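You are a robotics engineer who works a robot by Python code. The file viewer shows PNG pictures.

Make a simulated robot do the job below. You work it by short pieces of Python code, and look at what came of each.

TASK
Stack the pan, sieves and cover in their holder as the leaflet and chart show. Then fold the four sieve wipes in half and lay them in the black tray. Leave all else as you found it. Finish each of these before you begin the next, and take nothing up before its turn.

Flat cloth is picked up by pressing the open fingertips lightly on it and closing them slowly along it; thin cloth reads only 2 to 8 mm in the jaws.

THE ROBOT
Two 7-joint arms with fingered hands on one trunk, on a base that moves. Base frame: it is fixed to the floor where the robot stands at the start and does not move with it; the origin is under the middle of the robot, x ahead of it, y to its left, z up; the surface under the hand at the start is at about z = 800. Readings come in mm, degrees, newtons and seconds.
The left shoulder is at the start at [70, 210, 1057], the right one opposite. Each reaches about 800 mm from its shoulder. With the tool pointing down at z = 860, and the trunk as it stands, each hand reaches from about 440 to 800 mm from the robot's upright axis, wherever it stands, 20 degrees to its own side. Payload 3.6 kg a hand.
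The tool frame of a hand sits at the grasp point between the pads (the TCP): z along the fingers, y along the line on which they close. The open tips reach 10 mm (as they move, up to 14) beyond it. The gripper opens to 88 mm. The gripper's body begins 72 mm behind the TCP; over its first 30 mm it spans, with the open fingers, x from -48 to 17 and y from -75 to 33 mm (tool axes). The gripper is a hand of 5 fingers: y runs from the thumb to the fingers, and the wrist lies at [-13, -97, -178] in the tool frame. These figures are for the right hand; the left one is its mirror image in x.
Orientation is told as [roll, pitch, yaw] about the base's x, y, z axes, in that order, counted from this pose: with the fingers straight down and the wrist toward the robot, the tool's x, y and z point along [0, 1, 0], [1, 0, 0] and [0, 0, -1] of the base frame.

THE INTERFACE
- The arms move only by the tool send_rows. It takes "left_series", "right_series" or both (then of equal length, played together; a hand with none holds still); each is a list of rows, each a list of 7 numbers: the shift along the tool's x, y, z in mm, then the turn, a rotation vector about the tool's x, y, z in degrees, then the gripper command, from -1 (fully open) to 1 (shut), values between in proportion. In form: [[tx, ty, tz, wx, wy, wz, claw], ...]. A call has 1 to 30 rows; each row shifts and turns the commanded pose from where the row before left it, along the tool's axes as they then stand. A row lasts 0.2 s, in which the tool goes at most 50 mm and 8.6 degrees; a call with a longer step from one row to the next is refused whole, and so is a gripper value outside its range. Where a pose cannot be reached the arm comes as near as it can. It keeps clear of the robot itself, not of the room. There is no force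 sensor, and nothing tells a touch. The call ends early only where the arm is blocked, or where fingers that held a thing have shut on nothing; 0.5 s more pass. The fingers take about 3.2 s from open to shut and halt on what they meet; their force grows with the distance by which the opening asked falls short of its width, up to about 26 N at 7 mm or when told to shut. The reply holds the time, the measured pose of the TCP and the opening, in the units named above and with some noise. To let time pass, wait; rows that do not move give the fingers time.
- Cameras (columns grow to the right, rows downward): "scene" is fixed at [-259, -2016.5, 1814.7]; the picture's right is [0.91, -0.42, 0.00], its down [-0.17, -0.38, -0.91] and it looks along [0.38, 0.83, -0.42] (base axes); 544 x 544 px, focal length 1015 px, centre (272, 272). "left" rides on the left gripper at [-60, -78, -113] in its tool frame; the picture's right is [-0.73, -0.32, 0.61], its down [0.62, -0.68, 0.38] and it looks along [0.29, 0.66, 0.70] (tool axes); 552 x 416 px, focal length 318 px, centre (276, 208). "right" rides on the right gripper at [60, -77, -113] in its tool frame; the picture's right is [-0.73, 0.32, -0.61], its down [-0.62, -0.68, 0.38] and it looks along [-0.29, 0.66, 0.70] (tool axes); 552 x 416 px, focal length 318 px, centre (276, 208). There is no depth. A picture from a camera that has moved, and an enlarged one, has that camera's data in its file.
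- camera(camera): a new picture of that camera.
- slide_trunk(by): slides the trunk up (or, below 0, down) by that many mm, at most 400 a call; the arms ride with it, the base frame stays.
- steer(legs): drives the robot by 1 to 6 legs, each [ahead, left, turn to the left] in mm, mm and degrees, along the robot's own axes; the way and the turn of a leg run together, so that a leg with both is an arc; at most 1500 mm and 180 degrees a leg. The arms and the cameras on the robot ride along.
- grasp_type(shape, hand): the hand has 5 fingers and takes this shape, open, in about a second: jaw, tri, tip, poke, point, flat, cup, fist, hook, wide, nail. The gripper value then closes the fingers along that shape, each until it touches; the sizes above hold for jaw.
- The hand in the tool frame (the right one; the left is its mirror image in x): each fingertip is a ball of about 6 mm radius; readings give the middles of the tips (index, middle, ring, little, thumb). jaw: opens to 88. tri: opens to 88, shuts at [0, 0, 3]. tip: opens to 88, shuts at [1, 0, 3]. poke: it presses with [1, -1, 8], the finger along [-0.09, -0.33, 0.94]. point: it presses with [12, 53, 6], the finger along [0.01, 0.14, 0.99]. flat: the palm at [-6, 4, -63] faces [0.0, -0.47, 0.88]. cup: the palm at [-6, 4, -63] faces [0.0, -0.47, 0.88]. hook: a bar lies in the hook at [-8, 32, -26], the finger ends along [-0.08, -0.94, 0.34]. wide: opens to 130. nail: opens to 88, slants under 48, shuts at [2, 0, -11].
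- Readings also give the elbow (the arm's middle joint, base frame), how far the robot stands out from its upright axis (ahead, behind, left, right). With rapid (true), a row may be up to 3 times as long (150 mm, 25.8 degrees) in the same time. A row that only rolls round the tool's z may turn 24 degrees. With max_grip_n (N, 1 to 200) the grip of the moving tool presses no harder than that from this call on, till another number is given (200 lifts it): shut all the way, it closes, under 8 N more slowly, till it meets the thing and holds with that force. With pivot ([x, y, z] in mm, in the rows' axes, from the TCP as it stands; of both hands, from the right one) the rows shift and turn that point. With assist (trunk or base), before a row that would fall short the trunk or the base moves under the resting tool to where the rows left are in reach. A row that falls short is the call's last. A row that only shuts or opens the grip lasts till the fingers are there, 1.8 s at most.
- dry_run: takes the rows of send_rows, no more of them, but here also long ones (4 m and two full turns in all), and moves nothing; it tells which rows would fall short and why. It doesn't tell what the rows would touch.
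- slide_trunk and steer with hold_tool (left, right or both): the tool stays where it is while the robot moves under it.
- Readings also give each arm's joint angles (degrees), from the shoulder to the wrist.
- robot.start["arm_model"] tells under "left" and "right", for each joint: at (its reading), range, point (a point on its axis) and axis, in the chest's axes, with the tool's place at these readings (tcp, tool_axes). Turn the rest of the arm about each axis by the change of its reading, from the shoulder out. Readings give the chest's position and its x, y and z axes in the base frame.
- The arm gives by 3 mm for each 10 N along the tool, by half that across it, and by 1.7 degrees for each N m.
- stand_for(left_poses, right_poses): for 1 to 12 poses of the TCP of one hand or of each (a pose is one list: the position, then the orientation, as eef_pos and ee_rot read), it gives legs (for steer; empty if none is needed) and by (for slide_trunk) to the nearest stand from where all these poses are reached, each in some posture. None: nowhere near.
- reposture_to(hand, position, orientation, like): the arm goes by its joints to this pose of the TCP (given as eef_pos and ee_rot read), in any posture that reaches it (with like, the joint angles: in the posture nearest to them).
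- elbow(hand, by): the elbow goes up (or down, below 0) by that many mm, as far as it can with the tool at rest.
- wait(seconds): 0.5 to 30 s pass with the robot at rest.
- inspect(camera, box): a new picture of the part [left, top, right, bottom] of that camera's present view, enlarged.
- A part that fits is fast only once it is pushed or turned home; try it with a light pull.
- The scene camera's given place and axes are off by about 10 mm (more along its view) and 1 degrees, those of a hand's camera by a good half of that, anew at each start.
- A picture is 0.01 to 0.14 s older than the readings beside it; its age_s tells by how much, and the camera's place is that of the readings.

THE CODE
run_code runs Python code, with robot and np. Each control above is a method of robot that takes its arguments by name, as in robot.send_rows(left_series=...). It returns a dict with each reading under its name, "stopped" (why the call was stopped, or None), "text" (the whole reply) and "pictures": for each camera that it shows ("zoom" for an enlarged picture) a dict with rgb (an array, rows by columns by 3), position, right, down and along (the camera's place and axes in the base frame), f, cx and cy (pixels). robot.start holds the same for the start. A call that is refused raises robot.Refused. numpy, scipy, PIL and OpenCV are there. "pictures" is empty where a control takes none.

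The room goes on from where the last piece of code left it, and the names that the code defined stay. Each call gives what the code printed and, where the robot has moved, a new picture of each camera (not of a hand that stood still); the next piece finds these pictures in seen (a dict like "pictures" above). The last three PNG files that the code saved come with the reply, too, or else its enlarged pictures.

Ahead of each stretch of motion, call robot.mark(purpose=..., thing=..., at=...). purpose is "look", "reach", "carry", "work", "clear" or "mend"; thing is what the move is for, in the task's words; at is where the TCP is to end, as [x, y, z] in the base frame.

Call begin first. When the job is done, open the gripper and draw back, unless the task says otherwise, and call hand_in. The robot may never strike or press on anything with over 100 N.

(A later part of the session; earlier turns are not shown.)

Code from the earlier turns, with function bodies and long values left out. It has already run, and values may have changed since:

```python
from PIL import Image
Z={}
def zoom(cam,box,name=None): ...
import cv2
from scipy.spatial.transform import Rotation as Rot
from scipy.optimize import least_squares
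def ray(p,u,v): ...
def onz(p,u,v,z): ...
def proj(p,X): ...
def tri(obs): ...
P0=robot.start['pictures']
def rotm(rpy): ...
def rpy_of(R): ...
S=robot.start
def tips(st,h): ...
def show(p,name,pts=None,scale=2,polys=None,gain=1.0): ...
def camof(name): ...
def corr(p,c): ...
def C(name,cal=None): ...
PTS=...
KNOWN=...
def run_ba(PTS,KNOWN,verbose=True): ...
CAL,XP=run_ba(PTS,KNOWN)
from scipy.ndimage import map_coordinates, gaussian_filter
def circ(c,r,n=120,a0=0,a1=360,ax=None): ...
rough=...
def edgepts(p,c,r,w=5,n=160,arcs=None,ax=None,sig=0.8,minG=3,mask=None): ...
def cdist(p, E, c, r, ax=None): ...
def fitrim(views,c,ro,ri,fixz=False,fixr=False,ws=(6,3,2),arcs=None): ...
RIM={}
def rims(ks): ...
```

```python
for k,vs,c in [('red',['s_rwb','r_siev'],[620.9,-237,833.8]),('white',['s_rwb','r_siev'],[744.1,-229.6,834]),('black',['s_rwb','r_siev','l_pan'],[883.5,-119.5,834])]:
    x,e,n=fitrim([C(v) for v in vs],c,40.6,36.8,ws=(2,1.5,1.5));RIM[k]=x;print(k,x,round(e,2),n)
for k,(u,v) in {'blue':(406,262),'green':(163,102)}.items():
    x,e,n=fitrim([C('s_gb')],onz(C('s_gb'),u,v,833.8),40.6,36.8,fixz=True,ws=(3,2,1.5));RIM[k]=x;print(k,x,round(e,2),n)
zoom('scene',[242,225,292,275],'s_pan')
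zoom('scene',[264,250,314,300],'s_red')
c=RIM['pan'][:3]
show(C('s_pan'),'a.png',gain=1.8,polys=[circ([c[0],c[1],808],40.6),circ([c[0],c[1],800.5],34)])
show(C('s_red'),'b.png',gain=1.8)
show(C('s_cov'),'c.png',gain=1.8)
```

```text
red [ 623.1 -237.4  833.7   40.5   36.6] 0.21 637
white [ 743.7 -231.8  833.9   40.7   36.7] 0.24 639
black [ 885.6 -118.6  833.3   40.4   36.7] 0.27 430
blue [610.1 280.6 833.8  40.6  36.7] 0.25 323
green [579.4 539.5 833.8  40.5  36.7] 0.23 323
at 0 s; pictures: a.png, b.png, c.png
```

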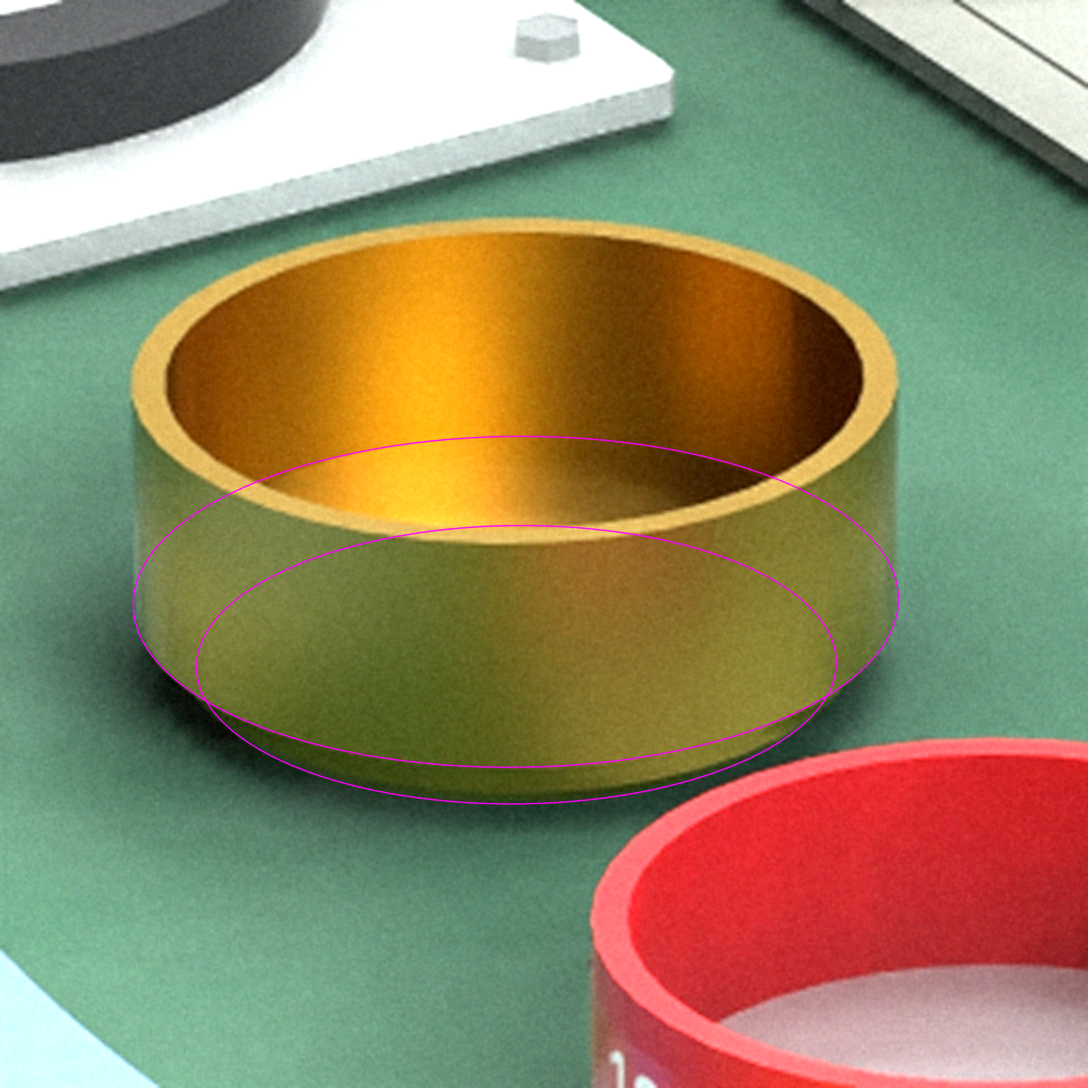

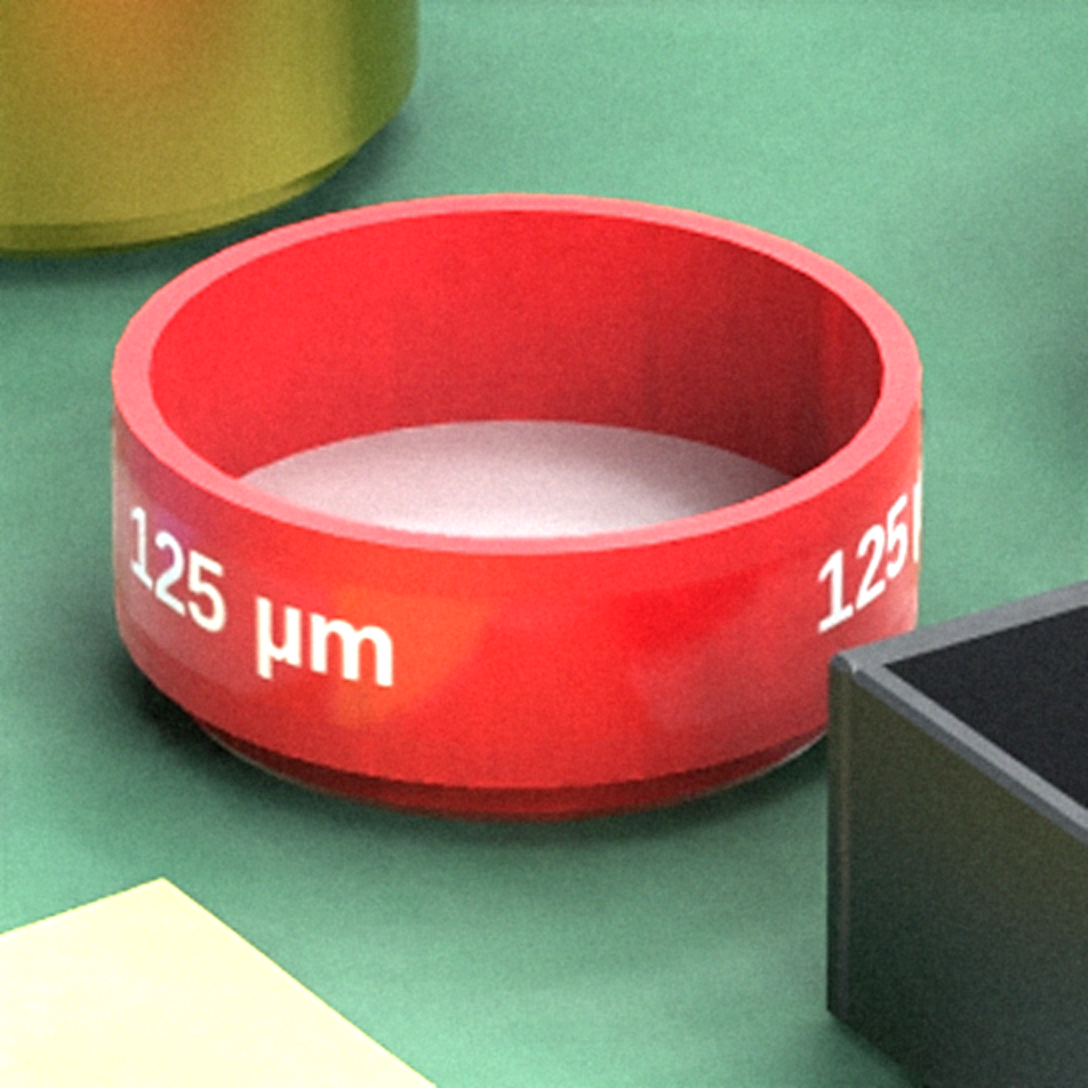

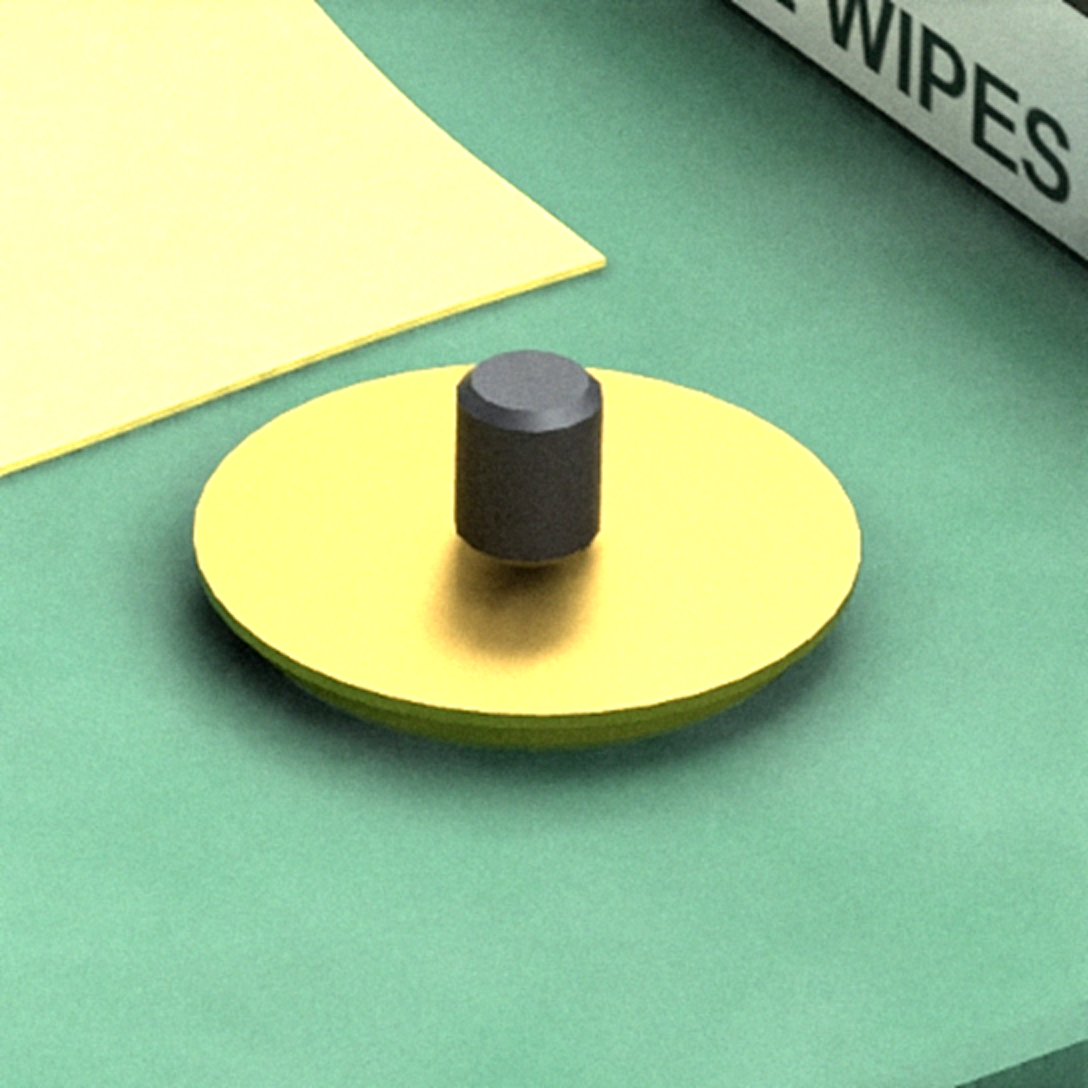

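```python
def topview(p,z,xr=(200,1050),yr=(-800,850),s=0.7,name=None,gain=1.0,grid=100):
    xs=np.arange(xr[1],xr[0],-1/s);ys=np.arange(yr[1],yr[0],-1/s)
    X,Y=np.meshgrid(xs,ys,indexing='ij')
    q=proj(p,np.stack([X,Y,X*0+z],-1)).astype(np.float32)-.5
    im=cv2.remap(np.ascontiguousarray(p['rgb']),q[...,0],q[...,1],cv2.INTER_CUBIC)
    im=np.clip(im*gain,0,255).astype(np.uint8).copy()
    if name:
        im2=im.copy()
        for x in range(int(np.ceil(xr[0]/grid))*grid,int(xr[1]),grid):
            r=int((xr[1]-x)*s);cv2.line(im2,(0,r),(im.shape[1],r),(255,255,255),1)
        for y in range(int(np.ceil(yr[0]/grid))*grid,int(yr[1]),grid):
            c=int((yr[1]-y)*s);cv2.line(im2,(c,0),(c,im.shape[0]),(255,255,255),1)
        im2=cv2.addWeighted(im,.7,im2,.3,0)
        for x in range(int(np.ceil(xr[0]/grid))*grid,int(xr[1]),grid): cv2.putText(im2,str(x),(2,int((xr[1]-x)*s)-2),0,.4,(255,0,255),1)
        for y in range(int(np.ceil(yr[0]/grid))*grid,int(yr[1]),grid): cv2.putText(im2,str(y),(int((yr[1]-y)*s)+2,12),0,.4,(255,0,255),1)
        Image.fromarray(im2).save(name)
    return im
topview(C('s0'),801,name='a.png',gain=1.3)
zoom('scene',[190,60,400,270],'s_leaf')
show(C('s_leaf'),'b.png',gain=1.4)
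for nm,(n,u,v) in {'yel_mp':('s_w2',34,195),'yel_mm':('s_w2',169,335),'yel_pm':('s_w2',455,251),'yel_pp':('s_w2',301,125),'blu_mp':('s_w1',202,342),'blu_mm':('s_w1',336,461),'pink_mp':('s_w1',79,213),'pink_mm':('s_w1',170,314),'pink_pm':('s_w1',441,257),'pink_pp':('s_w1',333,161),'white_pm':('s_w1',303,144),'white_pp':('s_w1',200,68),'tabcorner':('s_w2',262,470),'tabedge':('s_w1',52,237)}.items():
    print(nm,onz(C(n),u,v,802))
```

```text
yel_mp [ 317.9 -281.8  802. ]
yel_mm [ 334.9 -528.9  802. ]
yel_pm [ 587.3 -514.7  802. ]
yel_pp [ 570.2 -266.9  802. ]
blu_mp [281.6   8.9 802. ]
blu_mm [ 312.5 -234.9  802. ]
pink_mp [259.7 317.4 802. ]
pink_mm [273.1  72.8 802. ]
pink_pm [523.   79.6 802. ]
pink_pp [511.4 331.6 802. ]
white_pm [499.7 385.3 802. ]
white_pp [471.7 631.3 802. ]
tabcorner [ 325.6 -716.   802. ]
tabedge [223.6 275.2 802. ]
at 0 s; pictures: a.png, b.png
```

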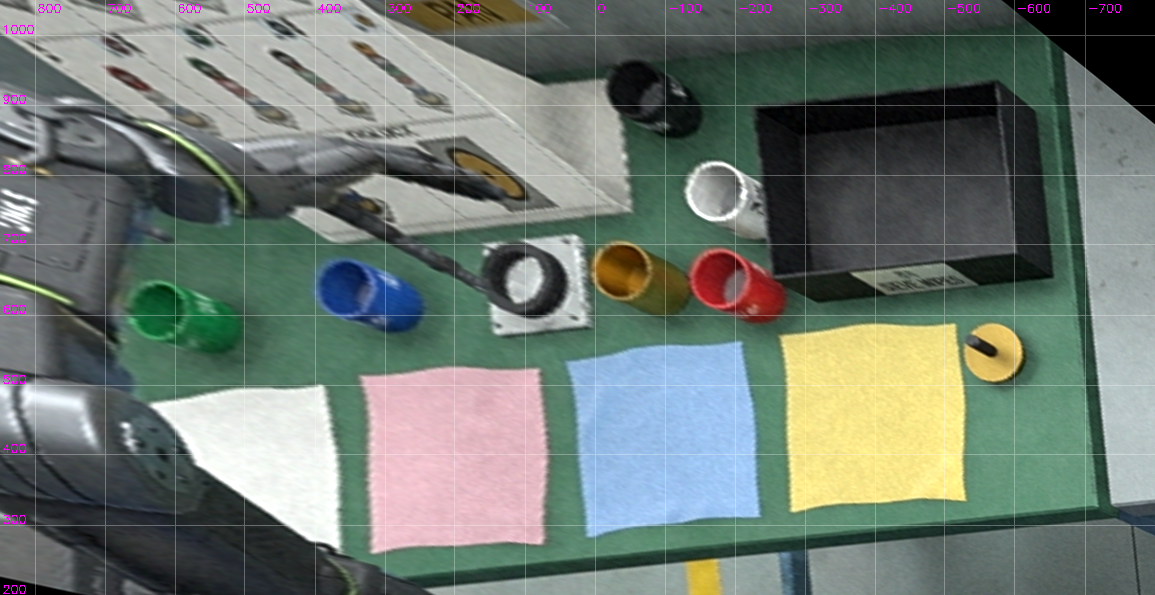

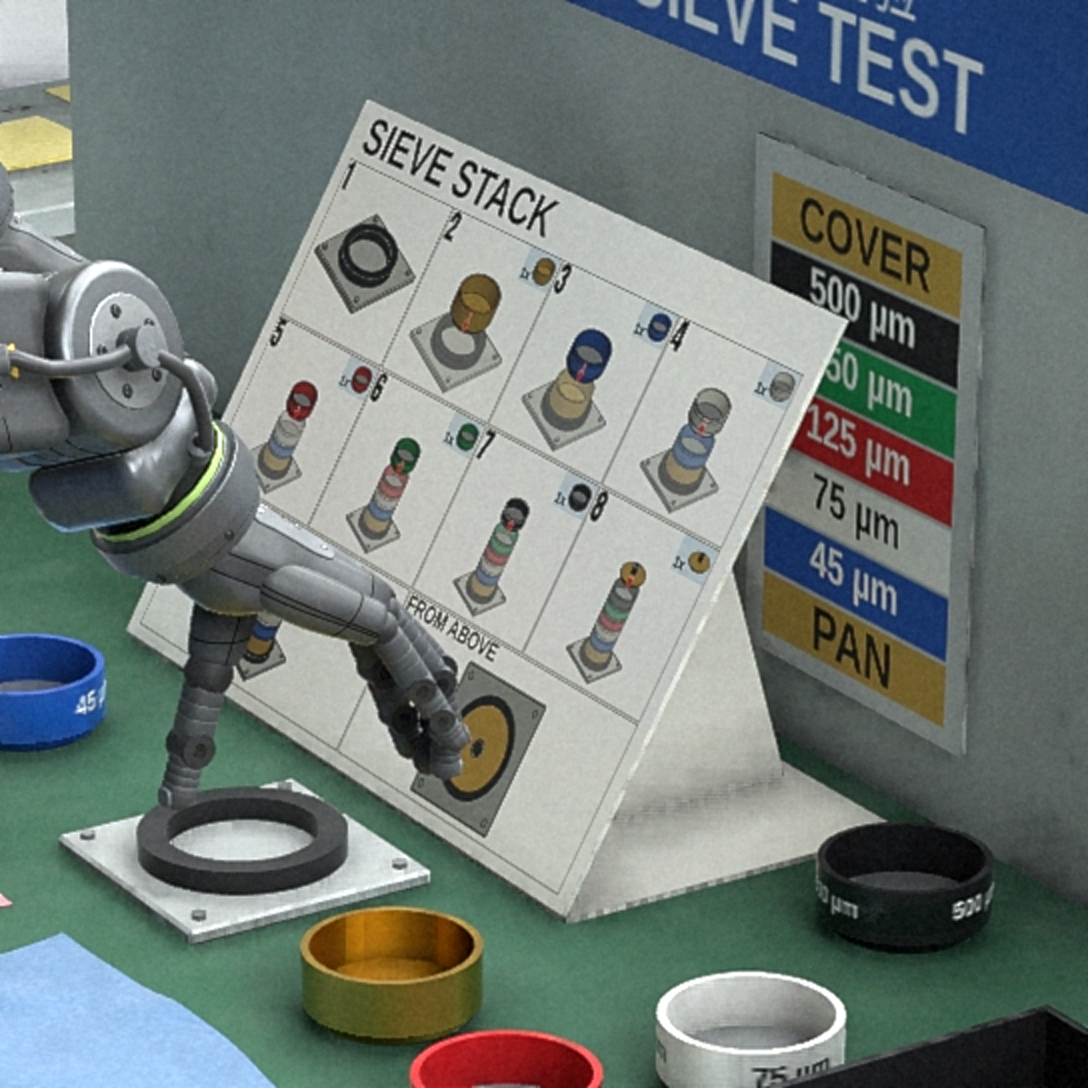

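```python
zoom('scene',[0,130,200,330],'s_trunk')
zoom('scene',[0,300,244,544],'s_base')
show(C('s_trunk'),'a.png',gain=1.8)
show(C('s_base'),'b.png',gain=1.8)
for z in (0,200,250,300,350,400): print(z,onz(C('s0'),115,510,z),onz(C('s0'),75,438,z))
H=RIM['holder'][:3]
for nm,h,k,yaw in [('pan','right','pan',20),('white','right','white',20),('red','right','red',20),('black','right','black',10),('blue','left','blue',-10),('green','left','green',0)]:
    c=RIM[k]
    r=robot.stand_for(**{h+'_poses':[[c[0],c[1],825,0,0,yaw],[H[0],H[1],840,0,0,yaw],[H[0],H[1],1000,0,0,yaw]]})
    print(nm,r['text'] if r else r)
```

```text
0 [286.2 139.1   0. ] [278.8 509.2  -0. ]
200 [226.2 -97.6 200. ] [219.6 231.9 200. ]
250 [ 211.2 -156.8  250. ] [204.8 162.5 250. ]
300 [ 196.1 -215.9  300. ] [190.   93.2 300. ]
350 [ 181.1 -275.1  350. ] [175.1  23.9 350. ]
400 [ 166.1 -334.3  400. ] [160.3 -45.4 400. ]
pan legs: [[75.0, 75.0, 0.0]]
by: 0.0
white legs: [[150.0, 0.0, 0.0]]
by: 0.0
red legs: [[75.0, 75.0, 0.0]]
by: 0.0
black legs: [[225.0, 0.0, 0.0], [0.0, 0.0, 15.0]]
by: 0.0
blue legs: [[75.0, 0.0, 0.0]]
by: 0.0
green legs: [[75.0, 0.0, 0.0]]
by: 0.0
at 0 s; pictures: scene, a.png, b.png
```

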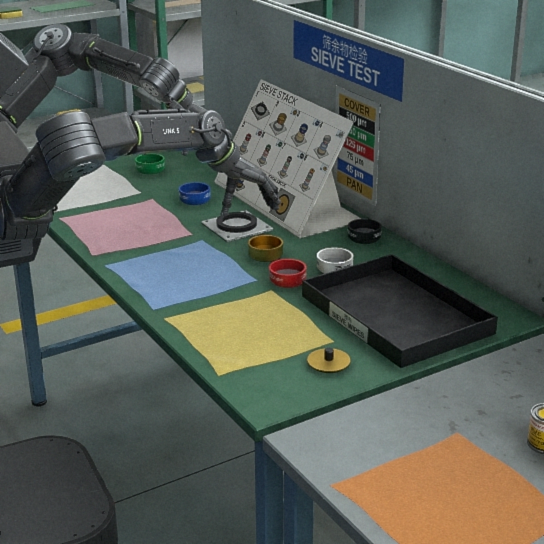

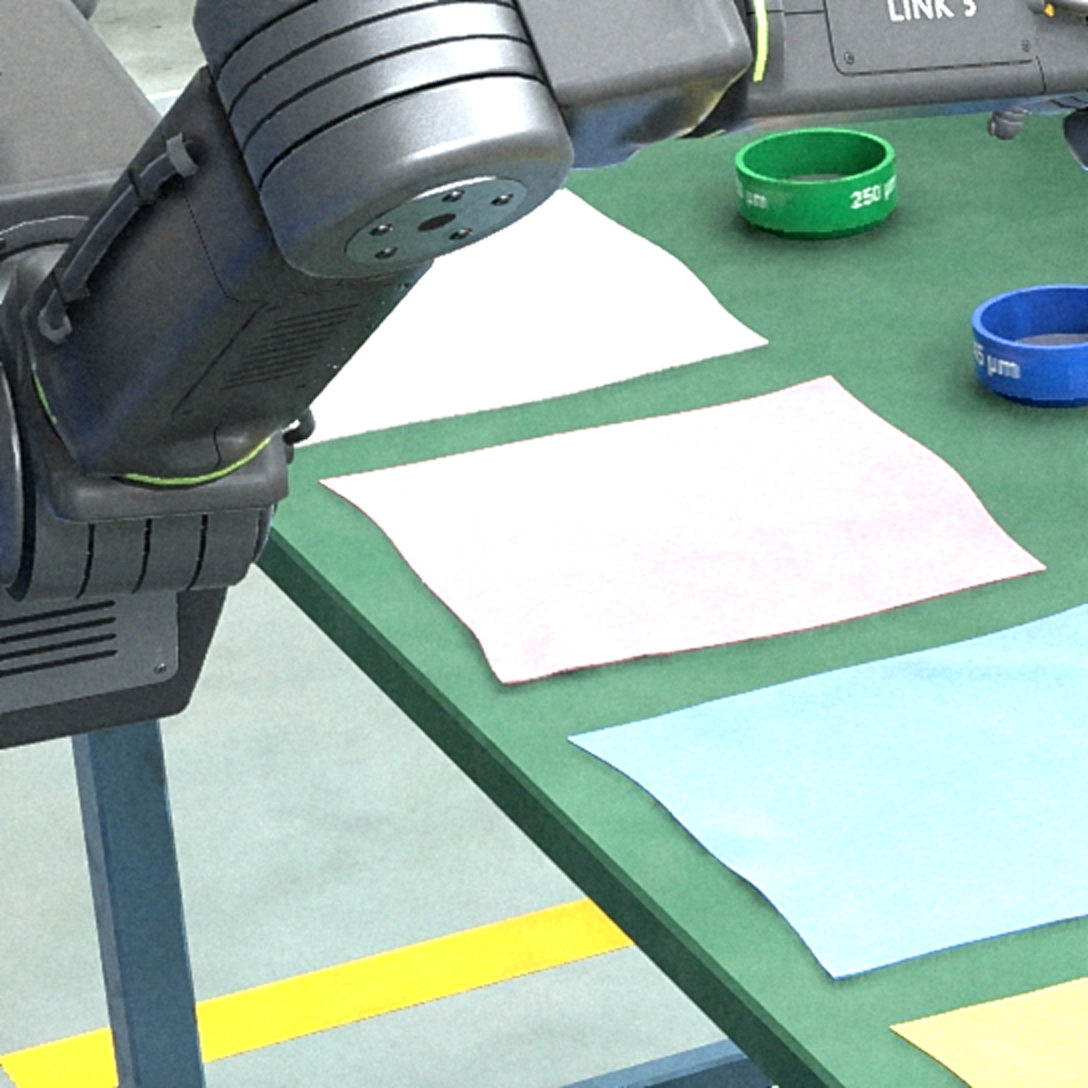

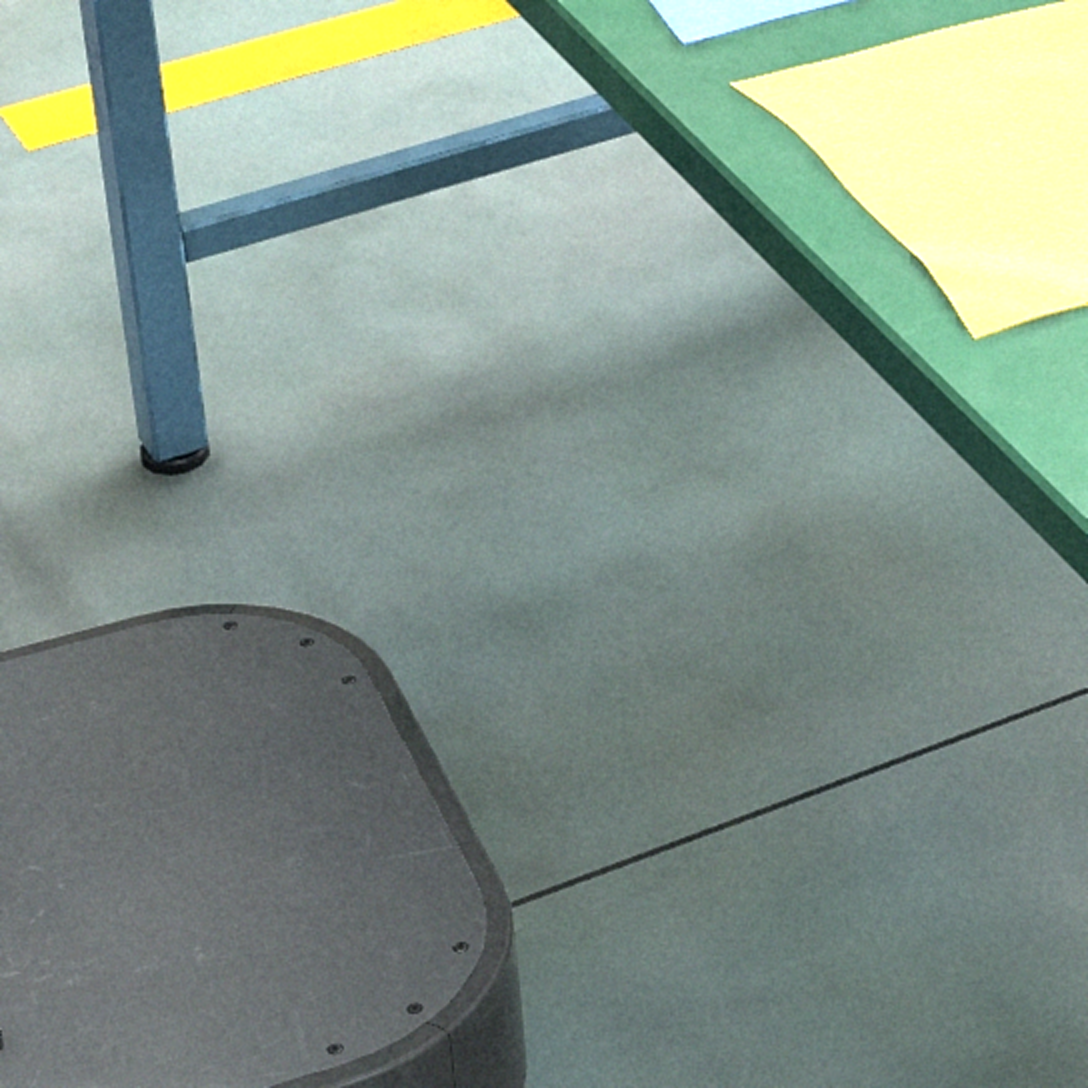

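```python
def ony(p,u,v,y):
    o,d=ray(p,u,v); return o+d*(y-o[1])/d[1]
for y in (-150,-100,0,100): print(y,'chest corner',ony(C('s_trunk'),93,357,y),'edge of view',ony(C('s0'),0,300,y),ony(C('s0'),0,400,y))
print('leg',onz(C('s_base'),87,232,0))
print('leaf BL',onz(C('s_leaf'),64,317,803),'base back',onz(C('s_leaf'),390,380,802))
print('wall',[onz(C('r0'),u,v,801) for u,v in [(214,30),(265,78),(345,148)]],onz(C('s_leaf'),543,453,801),onz(C('s_tray'),543,203,801))
AM=S['arm_model']
def fk(h,q,full=False):
    m=AM[h];Rm=np.eye(3);t=np.zeros(3);pts=[]
    for i in range(7):
        a=np.array(m['axis'][i]);a=a/np.linalg.norm(a);p=np.array(m['point'][i])
        pts.append(Rm@p+t)
        Ri=Rot.from_rotvec(a*np.radians(q[i]-m['at'][i])).as_matrix()
        t=Rm@(p-Ri@p)+t;Rm=Rm@Ri
    P=Rm@np.array(m['tcp'])+t;Rt=Rm@np.array(m['tool_axes']).T
    return (P,Rt,np.array(pts)) if full else (P,Rt)
def ik(h,P,Rt,q0,margin=3,wq=0.02):
    rg=np.array(AM[h]['range']);lo=rg[:,0]+margin;hi=rg[:,1]-margin
    q0=np.clip(q0,lo+.01,hi-.01)
    def res(q):
        p,r=fk(h,q)
        return np.r_[p-P,np.degrees(Rot.from_matrix(r@Rt.T).as_rotvec())*4,(q-q0)*wq]
    o=least_squares(res,q0,bounds=(lo,hi))
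    r=res(o.x)
    return o.x,np.linalg.norm(r[:3]),np.linalg.norm(r[3:6])/4
def Rz(a): return Rot.from_euler('z',a,degrees=True).as_matrix()
def reach(h,P,rpy,stand,q0=None):
    # stand: x,y,heading,chest z
    Rc=Rz(stand[2]);pc=np.array([stand[0]+4,stand[1],stand[3]])
    return ik(h,Rc.T@(np.array(P)-pc),Rc.T@rotm(rpy),np.array(AM[h]['at']) if q0 is None else q0)
for st in [(0,0,0,1057),(120,0,6,1057),(170,40,6,1057),(170,80,6,1057),(200,60,6,1057)]:
    print('stand',st)
    for h,k,yaw,z in [('right','pan',15,825),('right','white',15,825),('right','red',15,825),('right','black',10,825),('right','holder',15,845),('right','holder',15,1020),('left','blue',0,825),('left','green',10,825),('left','holder',0,870),('left','holder',0,1000)]:
        q,e,a=reach(h,[*RIM[k][:2],z],[0,0,yaw],st);print('  ',h,k,z,q,round(e,1),round(a,1))
```

```text
-150 chest corner [  96.1 -150.   923.3] edge of view [  18.7 -150.   853. ] [ -10.3 -150.   620.4]
-100 chest corner [ 105.7 -100.   899.2] edge of view [  26.2 -100.   827. ] [  -3.6 -100.   588.2]
0 chest corner [124.8   0.  851.1] edge of view [ 41.2   0.  775.2] [  9.8  -0.  523.9]
100 chest corner [143.9 100.  803. ] edge of view [ 56.1 100.  723.3] [ 23.2 100.  459.5]
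leg [225.8 736.5   0. ]
leaf BL [702.1 366.8 803. ] base back [927.1  71.2 802. ]
wall [array([ 966. , -145.7,  801. ]), array([ 974.9, -265.9,  801. ]), array([1006.7, -487.6,  801. ])] [ 971.7 -141.1  801. ] [ 998.4 -532.8  801. ]
stand (0, 0, 0, 1057)
   right pan 825 [-63.  144.   44.9 100.5  65.8 -28.7  67.9] 58.8 6.5
   right white 825 [-63.  144.   34.8  78.9 102.  -16.6  26.4] 80.6 8.1
   right red 825 [-61.2 144.   32.   88.5  92.9 -20.6  38.1] 0.0 0.0
   right black 825 [-63.  144.   42.4  81.7  72.9 -16.2  58.8] 224.6 18.2
   right holder 845 [-63.  144.   55.1 109.6  57.9 -31.2  80.7] 157.3 17.1
   right holder 1020 [-63.  144.   74.9 102.9  75.9 -45.4  62.5] 117.6 19.0
   left blue 825 [ 109.1   50.2 -127.7   93.4   68.5  -41.    57.1] 0.0 0.0
   left green 825 [ 103.5   69.7 -120.8   69.1   94.6  -38.3   10.4] 0.0 0.0
   left holder 870 [ 108.4   20.4 -120.2   83.1   73.5  -52.9   73.1] 0.0 0.0
   left holder 1000 [ 118.9   20.6 -113.4   78.2   87.6  -63.    59.8] 0.0 0.0
stand (120, 0, 6, 1057)
   right pan 825 [-57.6 140.4  39.  122.   50.2 -43.9  92.3] 0.0 0.0
   right white 825 [-52.8 141.8  18.5  94.4  88.5 -14.7  47.3] 0.0 0.0
   right red 825 [-42.  115.9  21.  123.9  54.8 -35.8  65.1] 0.0 0.0
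   right black 825 [-63.  144.   38.5  83.4  78.6 -22.2  58.1] 94.8 9.5
   right holder 845 [-63.  144.   56.3 121.1  55.8 -45.5  92.4] 81.0 11.6
   right holder 1020 [-63.  144.   82.6 113.5  77.  -66.   73.7] 50.7 10.2
   left blue 825 [ 112.2   58.1 -127.8  118.3   54.2  -49.1   70.3] 0.0 0.0
   left green 825 [ 115.    83.6 -127.4   94.3   79.5  -41.9   20.1] 0.0 0.0
   left holder 870 [ 112.5   21.7 -117.6  109.    64.1  -61.2   91.8] 0.0 0.0
   left holder 1000 [ 126.6   23.  -111.5  104.4   84.9  -65.7   77.4] 0.0 0.0
stand (170, 40, 6, 1057)
   right pan 825 [-53.2 128.6  34.5 134.1  44.  -48.3  91.5] 0.0 0.0
   right white 825 [-46.  126.5  18.2 105.4  74.5 -21.5  49.4] 0.0 0.0
   right red 825 [ -8.6 101.9  -9.7 131.8  56.1 -40.5  51.8] 0.0 0.0
   right black 825 [-63.  144.   36.   83.7  82.9 -23.7  54.1] 46.0 4.9
   right holder 845 [-63.  144.   56.4 128.2  54.2 -53.2  97.3] 46.9 7.6
   right holder 1020 [-63.  144.   87.  119.6  79.  -76.5  77.8] 21.4 4.6
   left blue 825 [ 111.7   58.4 -126.9  130.9   47.2  -57.6   81.8] 0.0 0.0
   left green 825 [ 114.    94.5 -122.7  111.1   68.1  -48.9   28.7] 0.0 0.0
   left holder 870 [ 113.4   16.5 -115.3  116.3   63.3  -67.5  102.6] 0.0 0.0
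   left holder 1000 [ 129.6   18.9 -108.9  111.6   85.7  -68.7   88.2] 0.0 0.0
stand (170, 80, 6, 1057)
   right pan 825 [-47.8 120.2  28.3 134.2  45.  -45.2  82.4] 0.0 0.0
   right white 825 [-42.  125.6  10.8 102.2  88.  -16.7  33.8] 0.0 0.0
   right red 825 [  0.5 109.7 -24.5 127.9  61.3 -28.4  47.2] 0.0 0.0
   right black 825 [-63.  144.   32.4  79.5  93.4 -21.5  43.1] 33.0 3.6
   right holder 845 [-63.  144.   54.7 128.5  53.5 -56.1  97.3] 21.5 3.6
   right holder 1020 [-56.7 144.   80.8 119.1  82.8 -76.2  76.5] 0.1 0.0
   left blue 825 [ 109.9   50.6 -124.5  131.4   46.6  -61.4   89.6] 0.0 0.0
   left green 825 [ 114.1   93.  -123.8  117.8   61.9  -51.1   38.9] 0.0 0.0
   left holder 870 [ 113.3    9.  -114.2  111.3   65.8  -68.   104.6] 0.0 0.0
   left holder 1000 [ 129.1   11.7 -107.5  106.7   87.   -69.5   90.3] 0.0 0.0
stand (200, 60, 6, 1057)
   right pan 825 [-49.5 121.5  30.3 140.6  41.  -50.8  89.7] 0.0 0.0
   right white 825 [-39.4 118.6  14.1 111.1  70.9 -24.8  47. ] 0.0 0.0
   right red 825 [  7.  110.5 -31.5 135.7  52.3 -31.   56.7] 0.0 0.0
   right black 825 [-63.  144.   34.7  84.4  84.6 -24.8  52.7] 19.4 2.2
   right holder 845 [-63.  144.   56.5 133.3  52.8 -58.1 101.2] 32.5 5.6
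   right holder 1020 [-58.1 144.   84.8 124.2  82.3 -78.   81.8] 8.9 2.2
   left blue 825 [ 111.1   57.9 -126.5  137.7   44.1  -62.7   88.1] 0.0 0.0
   left green 825 [ 111.6  100.4 -119.5  119.5   64.2  -51.9   31.5] 0.0 0.0
   left holder 870 [ 114.    13.1 -113.8  120.    63.6  -70.9  108.7] 0.0 0.0
   left holder 1000 [ 131.5   16.2 -107.1  115.2   86.9  -70.3   94. ] 0.0 0.0
at 0 s; pictures: none, as the robot has not moved
```

```python
qL0=np.array(AM['left']['at']);qR0=np.array(AM['right']['at'])
print(fk('right',qL0),fk('left',qL0))
# leaflet plane
BLc=onz(C('s_leaf'),64,317,803.5);BRc=XP['leafc'];kn=XP['leafknob']
e1=(BLc-BRc)/np.linalg.norm(BLc-BRc)
tp=tri([(C('l0'),*np.array([352,52])/2),(C('s_leaf'),679/2,335/2)]);print('4',tp)
e2=tp[0]-BRc;e2-=e1*(e2@e1);e2/=np.linalg.norm(e2);nL=np.cross(e2,e1);print('e1',e1.round(3),'e2',e2.round(3),nL.round(3))
def onplane(p,u,v,P,n):
    o,d=ray(p,u,v);return o+d*((P-o)@n)/(d@n)
TR=onplane(C('s_leaf'),424,160,BRc,nL);TL=onplane(C('s_leaf'),184,50,BRc,nL);print(TR,TL)
seed=np.array([112,40,-120,110,70,-55,70.])
def marg(h,q):
    rg=np.array(AM[h]['range']);return np.minimum(q-rg[:,0],rg[:,1]-q).min()
for st in [(160,30,6,1057),(180,40,6,1057),(180,0,6,1057),(200,0,6,1057)]:
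    print('stand',st)
    for h,k,yaw,z in [('right','pan',25,825),('right','holder',25,845),('right','white',20,825),('right','red',20,825),('right','black',15,825),('right','holder',25,900),('right','holder',25,1020),('left','blue',-10,825),('left','green',10,825),('left','holder',-15,870),('left','holder',-15,1000)]:
        q,e,a=reach(h,[*RIM[k][:2],z],[0,0,yaw],st,seed);print('  ',h,k,z,q,round(e,1),round(a,1),round(marg(h,q)))
    q,e,a=reach('right',[541,-577,822],[0,0,-10],st,seed);print('   cover',q,round(e,1),round(a,1))
```

```text
(array([559.2, -72.6, -39.8]), array([[-0.,  1.,  0.],
       [ 1.,  0., -0.],
       [-0.,  0., -1.]])) (array([559.2,  74.2, -39.9]), array([[ 0.,  1.,  0.],
       [ 1., -0.,  0.],
       [ 0.,  0., -1.]]))
4 (array([ 862.1,   63.2, 1034.3]), array([1.2, 1.2]))
e1 [-0.1  1.   0. ] e2 [0.5 0.1 0.9] [-0.9 -0.1  0.5]
[ 891.5  -42.2 1067.3] [ 847.4  375.5 1067.5]
stand (160, 30, 6, 1057)
   right pan 825 [ 110.4   60.4 -125.3  130.3   50.5  -49.9   67.1] 0.0 0.0 14
   right holder 845 [ 107.    25.9 -115.1  117.7   55.7  -59.3   86.9] 0.0 0.0 22
   right white 825 [ 110.    66.4 -125.6  102.1   76.3  -37.7   29.5] 0.0 0.0 21
   right red 825 [ 110.6   88.7 -122.5  129.2   61.6  -48.7   36.5] 0.0 0.0 15
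   right black 825 [  94.2   32.3 -110.7   60.7   86.9  -41.2   25.8] 0.0 0.0 36
   right holder 900 [ 114.7   26.8 -112.8  117.9   66.1  -59.7   82.2] 0.0 0.0 21
   right holder 1020 [ 126.5   28.  -104.7  111.6   87.   -65.2   68.2] 0.0 0.0 16
   left blue 825 [ 111.    62.  -125.9  127.    52.4  -48.9   64.9] 0.0 0.0 17
   left green 825 [ 110.4   92.4 -119.7  107.5   70.4  -47.3   26.9] 0.0 0.0 27
   left holder 870 [ 110.2   23.8 -113.5  116.3   61.   -58.6   83.8] 0.0 0.0 22
   left holder 1000 [ 124.4   25.6 -105.5  111.5   84.3  -63.1   69.5] 0.0 0.0 18
   cover [ 108.6  118.2 -108.5   94.8   85.7  -52.1   -7.6] 0.0 0.0
stand (180, 40, 6, 1057)
   right pan 825 [ 110.8   64.5 -125.9  134.7   48.8  -51.5   67. ] 0.0 0.0 9
   right holder 845 [ 107.2   27.9 -115.   122.8   53.9  -61.6   89.6] 0.0 0.0 19
   right white 825 [ 111.5   70.9 -126.3  106.4   74.3  -38.9   29.6] 0.0 0.0 21
   right red 825 [ 108.4   94.  -119.8  132.4   61.8  -49.9   33.5] 0.0 0.0 12
   right black 825 [  97.1   36.7 -114.4   69.2   84.   -39.9   31.3] 0.0 0.0 33
   right holder 900 [ 115.5   28.8 -112.6  123.1   64.8  -61.4   85.1] 0.0 0.0 20
   right holder 1020 [ 128.2   30.3 -104.5  116.6   87.1  -65.9   70.8] 0.0 0.0 15
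   left blue 825 [ 110.8   63.1 -125.7  131.8   49.5  -51.8   68.4] 0.0 0.0 12
   left green 825 [ 108.9   96.4 -117.5  112.8   67.9  -49.1   28.4] 0.0 0.0 29
   left holder 870 [ 110.4   22.7 -112.7  119.7   59.9  -61.2   87.9] 0.0 0.0 20
   left holder 1000 [ 125.6   24.8 -104.8  114.9   84.1  -64.2   73.7] 0.0 0.0 17
   cover [ 109.   121.2 -107.4   94.5   87.1  -53.5  -11.5] 0.0 0.0
stand (180, 0, 6, 1057)
   right pan 825 [ 108.6   55.6 -123.3  133.9   47.   -54.5   75.6] 0.0 0.0 10
   right holder 845 [ 106.5   20.2 -113.5  117.4   55.8  -62.5   91.6] 0.0 0.0 19
   right white 825 [ 111.8   65.5 -127.4  108.9   68.7  -39.4   40.5] 0.0 0.0 20
   right red 825 [ 110.7   86.9 -123.8  135.4   55.4  -51.5   46.2] 0.0 0.0 9
   right black 825 [  97.2   31.8 -114.9   68.4   81.9  -40.7   36.8] 0.0 0.0 32
   right holder 900 [ 114.4   21.1 -111.   117.7   66.1  -62.3   87.3] 0.0 0.0 19
   right holder 1020 [ 127.    22.8 -103.3  111.4   87.1  -66.3   73.3] 0.0 0.0 15
   left blue 825 [ 112.6   70.4 -127.2  129.6   53.6  -48.5   57.8] 0.0 0.0 14
   left green 825 [ 109.6   96.7 -117.5  105.1   74.8  -47.2   18.1] 0.0 0.0 29
   left holder 870 [ 111.2   30.3 -114.6  123.1   59.   -59.3   84.2] 0.0 0.0 21
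   left holder 1000 [ 126.3   32.1 -106.4  118.2   84.2  -63.3   69.5] 0.0 0.0 18
   cover [ 104.1  123.2 -106.1  104.4   82.7  -51.    -1.9] 0.0 0.0
stand (200, 0, 6, 1057)
   right pan 825 [ 108.3   56.8 -123.3  138.1   44.9  -57.1   78.1] 0.0 0.0 6
   right holder 845 [ 106.6   19.8 -113.   121.1   54.8  -65.    94.9] 0.0 0.0 16
   right white 825 [ 112.8   68.7 -127.7  113.7   65.6  -41.2   42.9] 0.0 0.0 19
   right red 825 [ 109.2   90.4 -122.4  139.4   53.9  -53.2   46.3] 0.0 0.0 5
   right black 825 [  99.9   34.4 -117.7   75.9   78.2  -40.4   43.4] 0.0 0.0 29
   right holder 900 [ 114.9   20.8 -110.3  121.3   65.3  -64.3   90.9] 0.0 0.0 17
   right holder 1020 [ 128.4   22.9 -102.7  114.9   87.3  -67.1   76.7] 0.0 0.0 14
   left blue 825 [ 112.5   74.  -127.   133.7   52.   -50.5   57.9] 0.0 0.0 10
   left green 825 [ 108.2  100.7 -115.3  108.2   74.4  -48.3   16.8] 0.0 0.0 32
   left holder 870 [ 111.5   31.2 -114.2  127.4   57.6  -61.5   87.2] 0.0 0.0 17
   left holder 1000 [ 127.7   33.2 -106.   122.4   84.2  -64.2   72.5] 0.0 0.0 17
   cover [ 103.4  126.7 -105.1  106.5   83.5  -51.4   -3.9] 0.0 0.0
at 0 s; pictures: none, as the robot has not moved
```

```python
ST1=(160,30,6,1057)
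def tolocal(P,st): return Rz(st[2]).T@(np.array(P,float)-[st[0],st[1],0])
for tgt,yaw in [([634,-110,980],25),([634,-130,1000],25)]:
    Pl=tolocal(tgt,ST1)+[-1.8,-1.1,0]
    qg,e,a=reach('right',Pl,[0,0,yaw-6],(-1.8,-1.1,0,1057),seed);print(Pl,qg,e,a)
    for s in np.linspace(0,1,11):
        P,Rt,pts=fk('right',qR0+(qg-qR0)*s,True);print(round(s,1),P+[3,-1,1057],rpy_of(Rt),'elbow',pts[3]+[3,-1,1057],'wrist',pts[6]+[3,-1,1057])
```

```text
[ 455.  -189.9  980. ] [ 128.1   63.9 -112.4  127.9   83.6  -63.4   48.2] 0.00503650025315169 0.0009671981286472789
0.0 [ 489.6 -326.6 1035.5] [-0.1 -0.2 -0. ] elbow [ 120.9 -439.1 1257.7] wrist [ 425.4 -338.9 1169.2]
0.1 [ 465.3 -378.4 1036.5] [ 4.4 -1.9 -7.5] elbow [  77.7 -464.8 1231.1] wrist [ 394.7 -392.1 1166.8]
0.2 [ 445.7 -404.9 1022.3] [ 10.3  -2.  -12.2] elbow [  49.2 -485.9 1193.9] wrist [ 371.2 -426.  1149.4]
0.3 [ 436.4 -406.6 1000.7] [ 16.3  -1.2 -13.7] elbow [  38.  -501.9 1152.2] wrist [ 360.2 -439.1 1124.3]
0.4 [ 437.5 -386.6  980.1] [ 21.4  -0.1 -12. ] elbow [  44.  -512.4 1112.8] wrist [ 362.2 -432.5 1100. ]
0.5 [ 444.9 -350.6  966.2] [24.8  0.5 -7.8] elbow [  64.7 -517.5 1082. ] wrist [ 373.5 -408.9 1083. ]
0.6 [ 453.2 -305.9  960.7] [25.6  0.4 -1.8] elbow [  95.6 -517.4 1064.4] wrist [ 387.9 -373.1 1076.3]
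0.7 [ 458.2 -260.6  961.9] [23.5 -0.1  4.8] elbow [ 130.9 -512.5 1062.9] wrist [ 399.9 -330.7 1079.4]
0.8 [ 459.  -222.2  966.5] [18.3 -0.5 11.1] elbow [ 164.2 -503.2 1077.7] wrist [ 405.8 -287.7 1089. ]
0.9 [ 457.3 -197.1  972.3] [10.3 -0.5 16.2] elbow [ 189.6 -490.1 1107.1] wrist [ 405.1 -250.  1101.3]
1.0 [ 455.8 -189.8  980. ] [-0. -0. 19.] elbow [ 202.2 -473.9 1147.4] wrist [ 399.6 -222.4 1113.9]
[ 452.9 -209.8 1000. ] [ 129.5   67.1 -110.   126.3   87.8  -66.4   42.6] 0.00566282052050695 0.0012079531444730434
0.0 [ 489.6 -326.6 1035.5] [-0.1 -0.2 -0. ] elbow [ 120.9 -439.1 1257.7] wrist [ 425.4 -338.9 1169.2]
0.1 [ 464.9 -378.4 1039.7] [ 4.  -2.  -7.3] elbow [  77.1 -463.8 1232.7] wrist [ 394.3 -391.5 1170.1]
0.2 [ 444.3 -406.3 1028.7] [  9.6  -2.3 -11.8] elbow [  47.4 -484.3 1196.9] wrist [ 369.8 -426.1 1156. ]
0.3 [ 433.5 -410.7 1009.9] [ 15.3  -1.6 -13.3] elbow [  34.5 -500.  1156.4] wrist [ 357.2 -441.5 1133.9]
0.4 [ 433.2 -394.4  991.2] [ 20.3  -0.7 -11.7] elbow [  38.3 -510.9 1117.6] wrist [ 357.5 -438.1 1111.7]
0.5 [ 439.7 -362.7  978.4] [23.6 -0.2 -7.6] elbow [  56.6 -516.9 1086.6] wrist [ 367.5 -418.6 1095.8]
0.6 [ 448.  -322.1  973.6] [24.5 -0.3 -1.8] elbow [  85.3 -518.  1068.2] wrist [ 381.5 -386.9 1089.9]
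0.7 [ 454.  -280.   975.6] [22.5 -0.7  4.7] elbow [ 118.6 -514.6 1065. ] wrist [ 394.1 -348.  1093.7]
0.8 [ 456.1 -243.5  981.7] [17.5 -1.  11. ] elbow [ 150.5 -507.2 1077.6] wrist [ 401.4 -307.5 1104.4]
0.9 [ 455.3 -218.6  989.8] [ 9.9 -0.8 16.1] elbow [ 175.2 -496.3 1104.5] wrist [ 402.2 -270.7 1118.7]
1.0 [ 453.7 -209.7 1000. ] [-0. -0. 19.] elbow [ 187.9 -482.3 1142.1] wrist [ 397.5 -242.3 1133.9]
at 0 s; pictures: none, as the robot has not moved
```

```python
from scipy.spatial.transform import Slerp
last=dict(S)
CLAW={'left':-1.0,'right':-1.0}
def upd(r,show_=True):
    global last
    last={**last,**{k:v for k,v in r.items() if k!='pictures'}}
    if show_:
        print('t',r.get('time'),'stopped',r.get('stopped'))
        for h in ('left','right'):
            if h+'_eef_pos' in r: print(' ',h,r[h+'_eef_pos'],r[h+'_ee_rot'],'w',r[h+'_width'],'q',r[h+'_joint angles'])
        print('  base',r.get('robot x, y, heading'),'chest',r.get('chest position'))
    return r
def pose(h): return np.array(last[h+'_eef_pos'],float),rotm(last[h+'_ee_rot'])
Pl=tolocal([634,-104,975],ST1)+[-1.8,-1.1,0]
qg,e,a=reach('right',Pl,[0,0,19],(-1.8,-1.1,0,1057),seed)
robot.mark(purpose='reach',thing='pan',at=[634,-104,975])
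r=upd(robot.reposture_to(hand='right',position=Pl.round(1).tolist(),orientation=[0,0,19],like=qg.round(1).tolist()))
print(r['text'])
```

```text
t 4.5 stopped None
  left [564.5, 72.8, 1014.2] [0.5, 0.1, 0.0] w 87.6 q [127.3, 27.3, -114.0, 98.1, 86.6, -66.7, 71.1]
  right [455.8, -183.7, 974.3] [0.2, 0.0, 18.9] w 87.6 q [123.7, 63.8, -107.9, 128.9, 81.7, -65.1, 50.0]
  base [-1.8, -1.1, -0.0] chest [2.9, -0.6, 1057.3]
time: 4.5
left_eef_pos: [564.5, 72.8, 1014.2]
left_ee_rot: [0.5, 0.1, 0.0]
left_width: 87.6
left_shape: jaw
left_fingertips: [[-5.7, 48.4, 2.1], [9.6, 50.1, 2.7], [23.5, 50.3, 0.6], [36.3, 47.6, -16.6], [0.3, -50.4, 1.5]]
left_joint angles: [127.3, 27.3, -114.0, 98.1, 86.6, -66.7, 71.1]
left_elbow: [304.0, 327.0, 1221.0]
right_eef_pos: [455.8, -183.7, 974.3]
right_ee_rot: [0.2, 0.0, 18.9]
right_width: 87.6
right_shape: jaw
right_fingertips: [[5.0, 49.2, 2.0], [-9.3, 50.3, 2.8], [-22.6, 50.0, -0.1], [-36.1, 47.8, -16.2], [0.2, -50.8, 0.6]]
right_joint angles: [123.7, 63.8, -107.9, 128.9, 81.7, -65.1, 50.0]
right_elbow: [208.0, -473.0, 1139.0]
trunk travel left (down, up): [-593.0, 347.0]
robot x, y, heading: [-1.8, -1.1, -0.0]
stands out: [630.0, 270.0, 400.0, 540.0]
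chest position: [2.9, -0.6, 1057.3]
chest axes: [[1.0, 0.0, -0.0027], [0.0, 1.0, 0.0006], [0.0027, -0.0006, 1.0]]
at 5 s; pictures: scene, right
```

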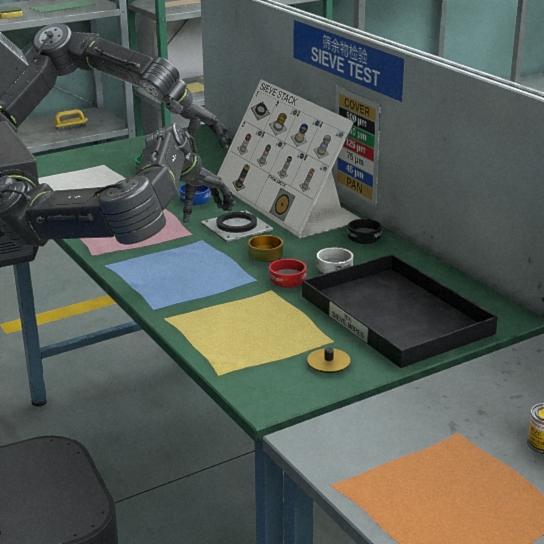

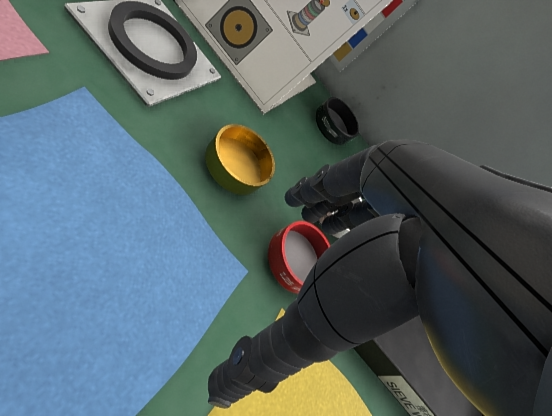

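```python
Z['r1']=seen['right'];Z['s1']=seen['scene']
zoom('right',[40,0,240,150],'r1_hold')
zoom('right',[190,90,370,225],'r1_pan')
zoom('scene',[215,145,305,235],'s1_leaf')
zoom('scene',[20,130,150,260],'s1_white')
show(C('r1_hold'),'a.png',polys=rims(['holder']),pts=[XP[k] for k in XP])
show(C('s1_leaf'),'b.png',gain=1.4)
show(C('s1_white'),'c.png',gain=1.2)
```

```text
at 5 s; pictures: a.png, b.png, c.png
```

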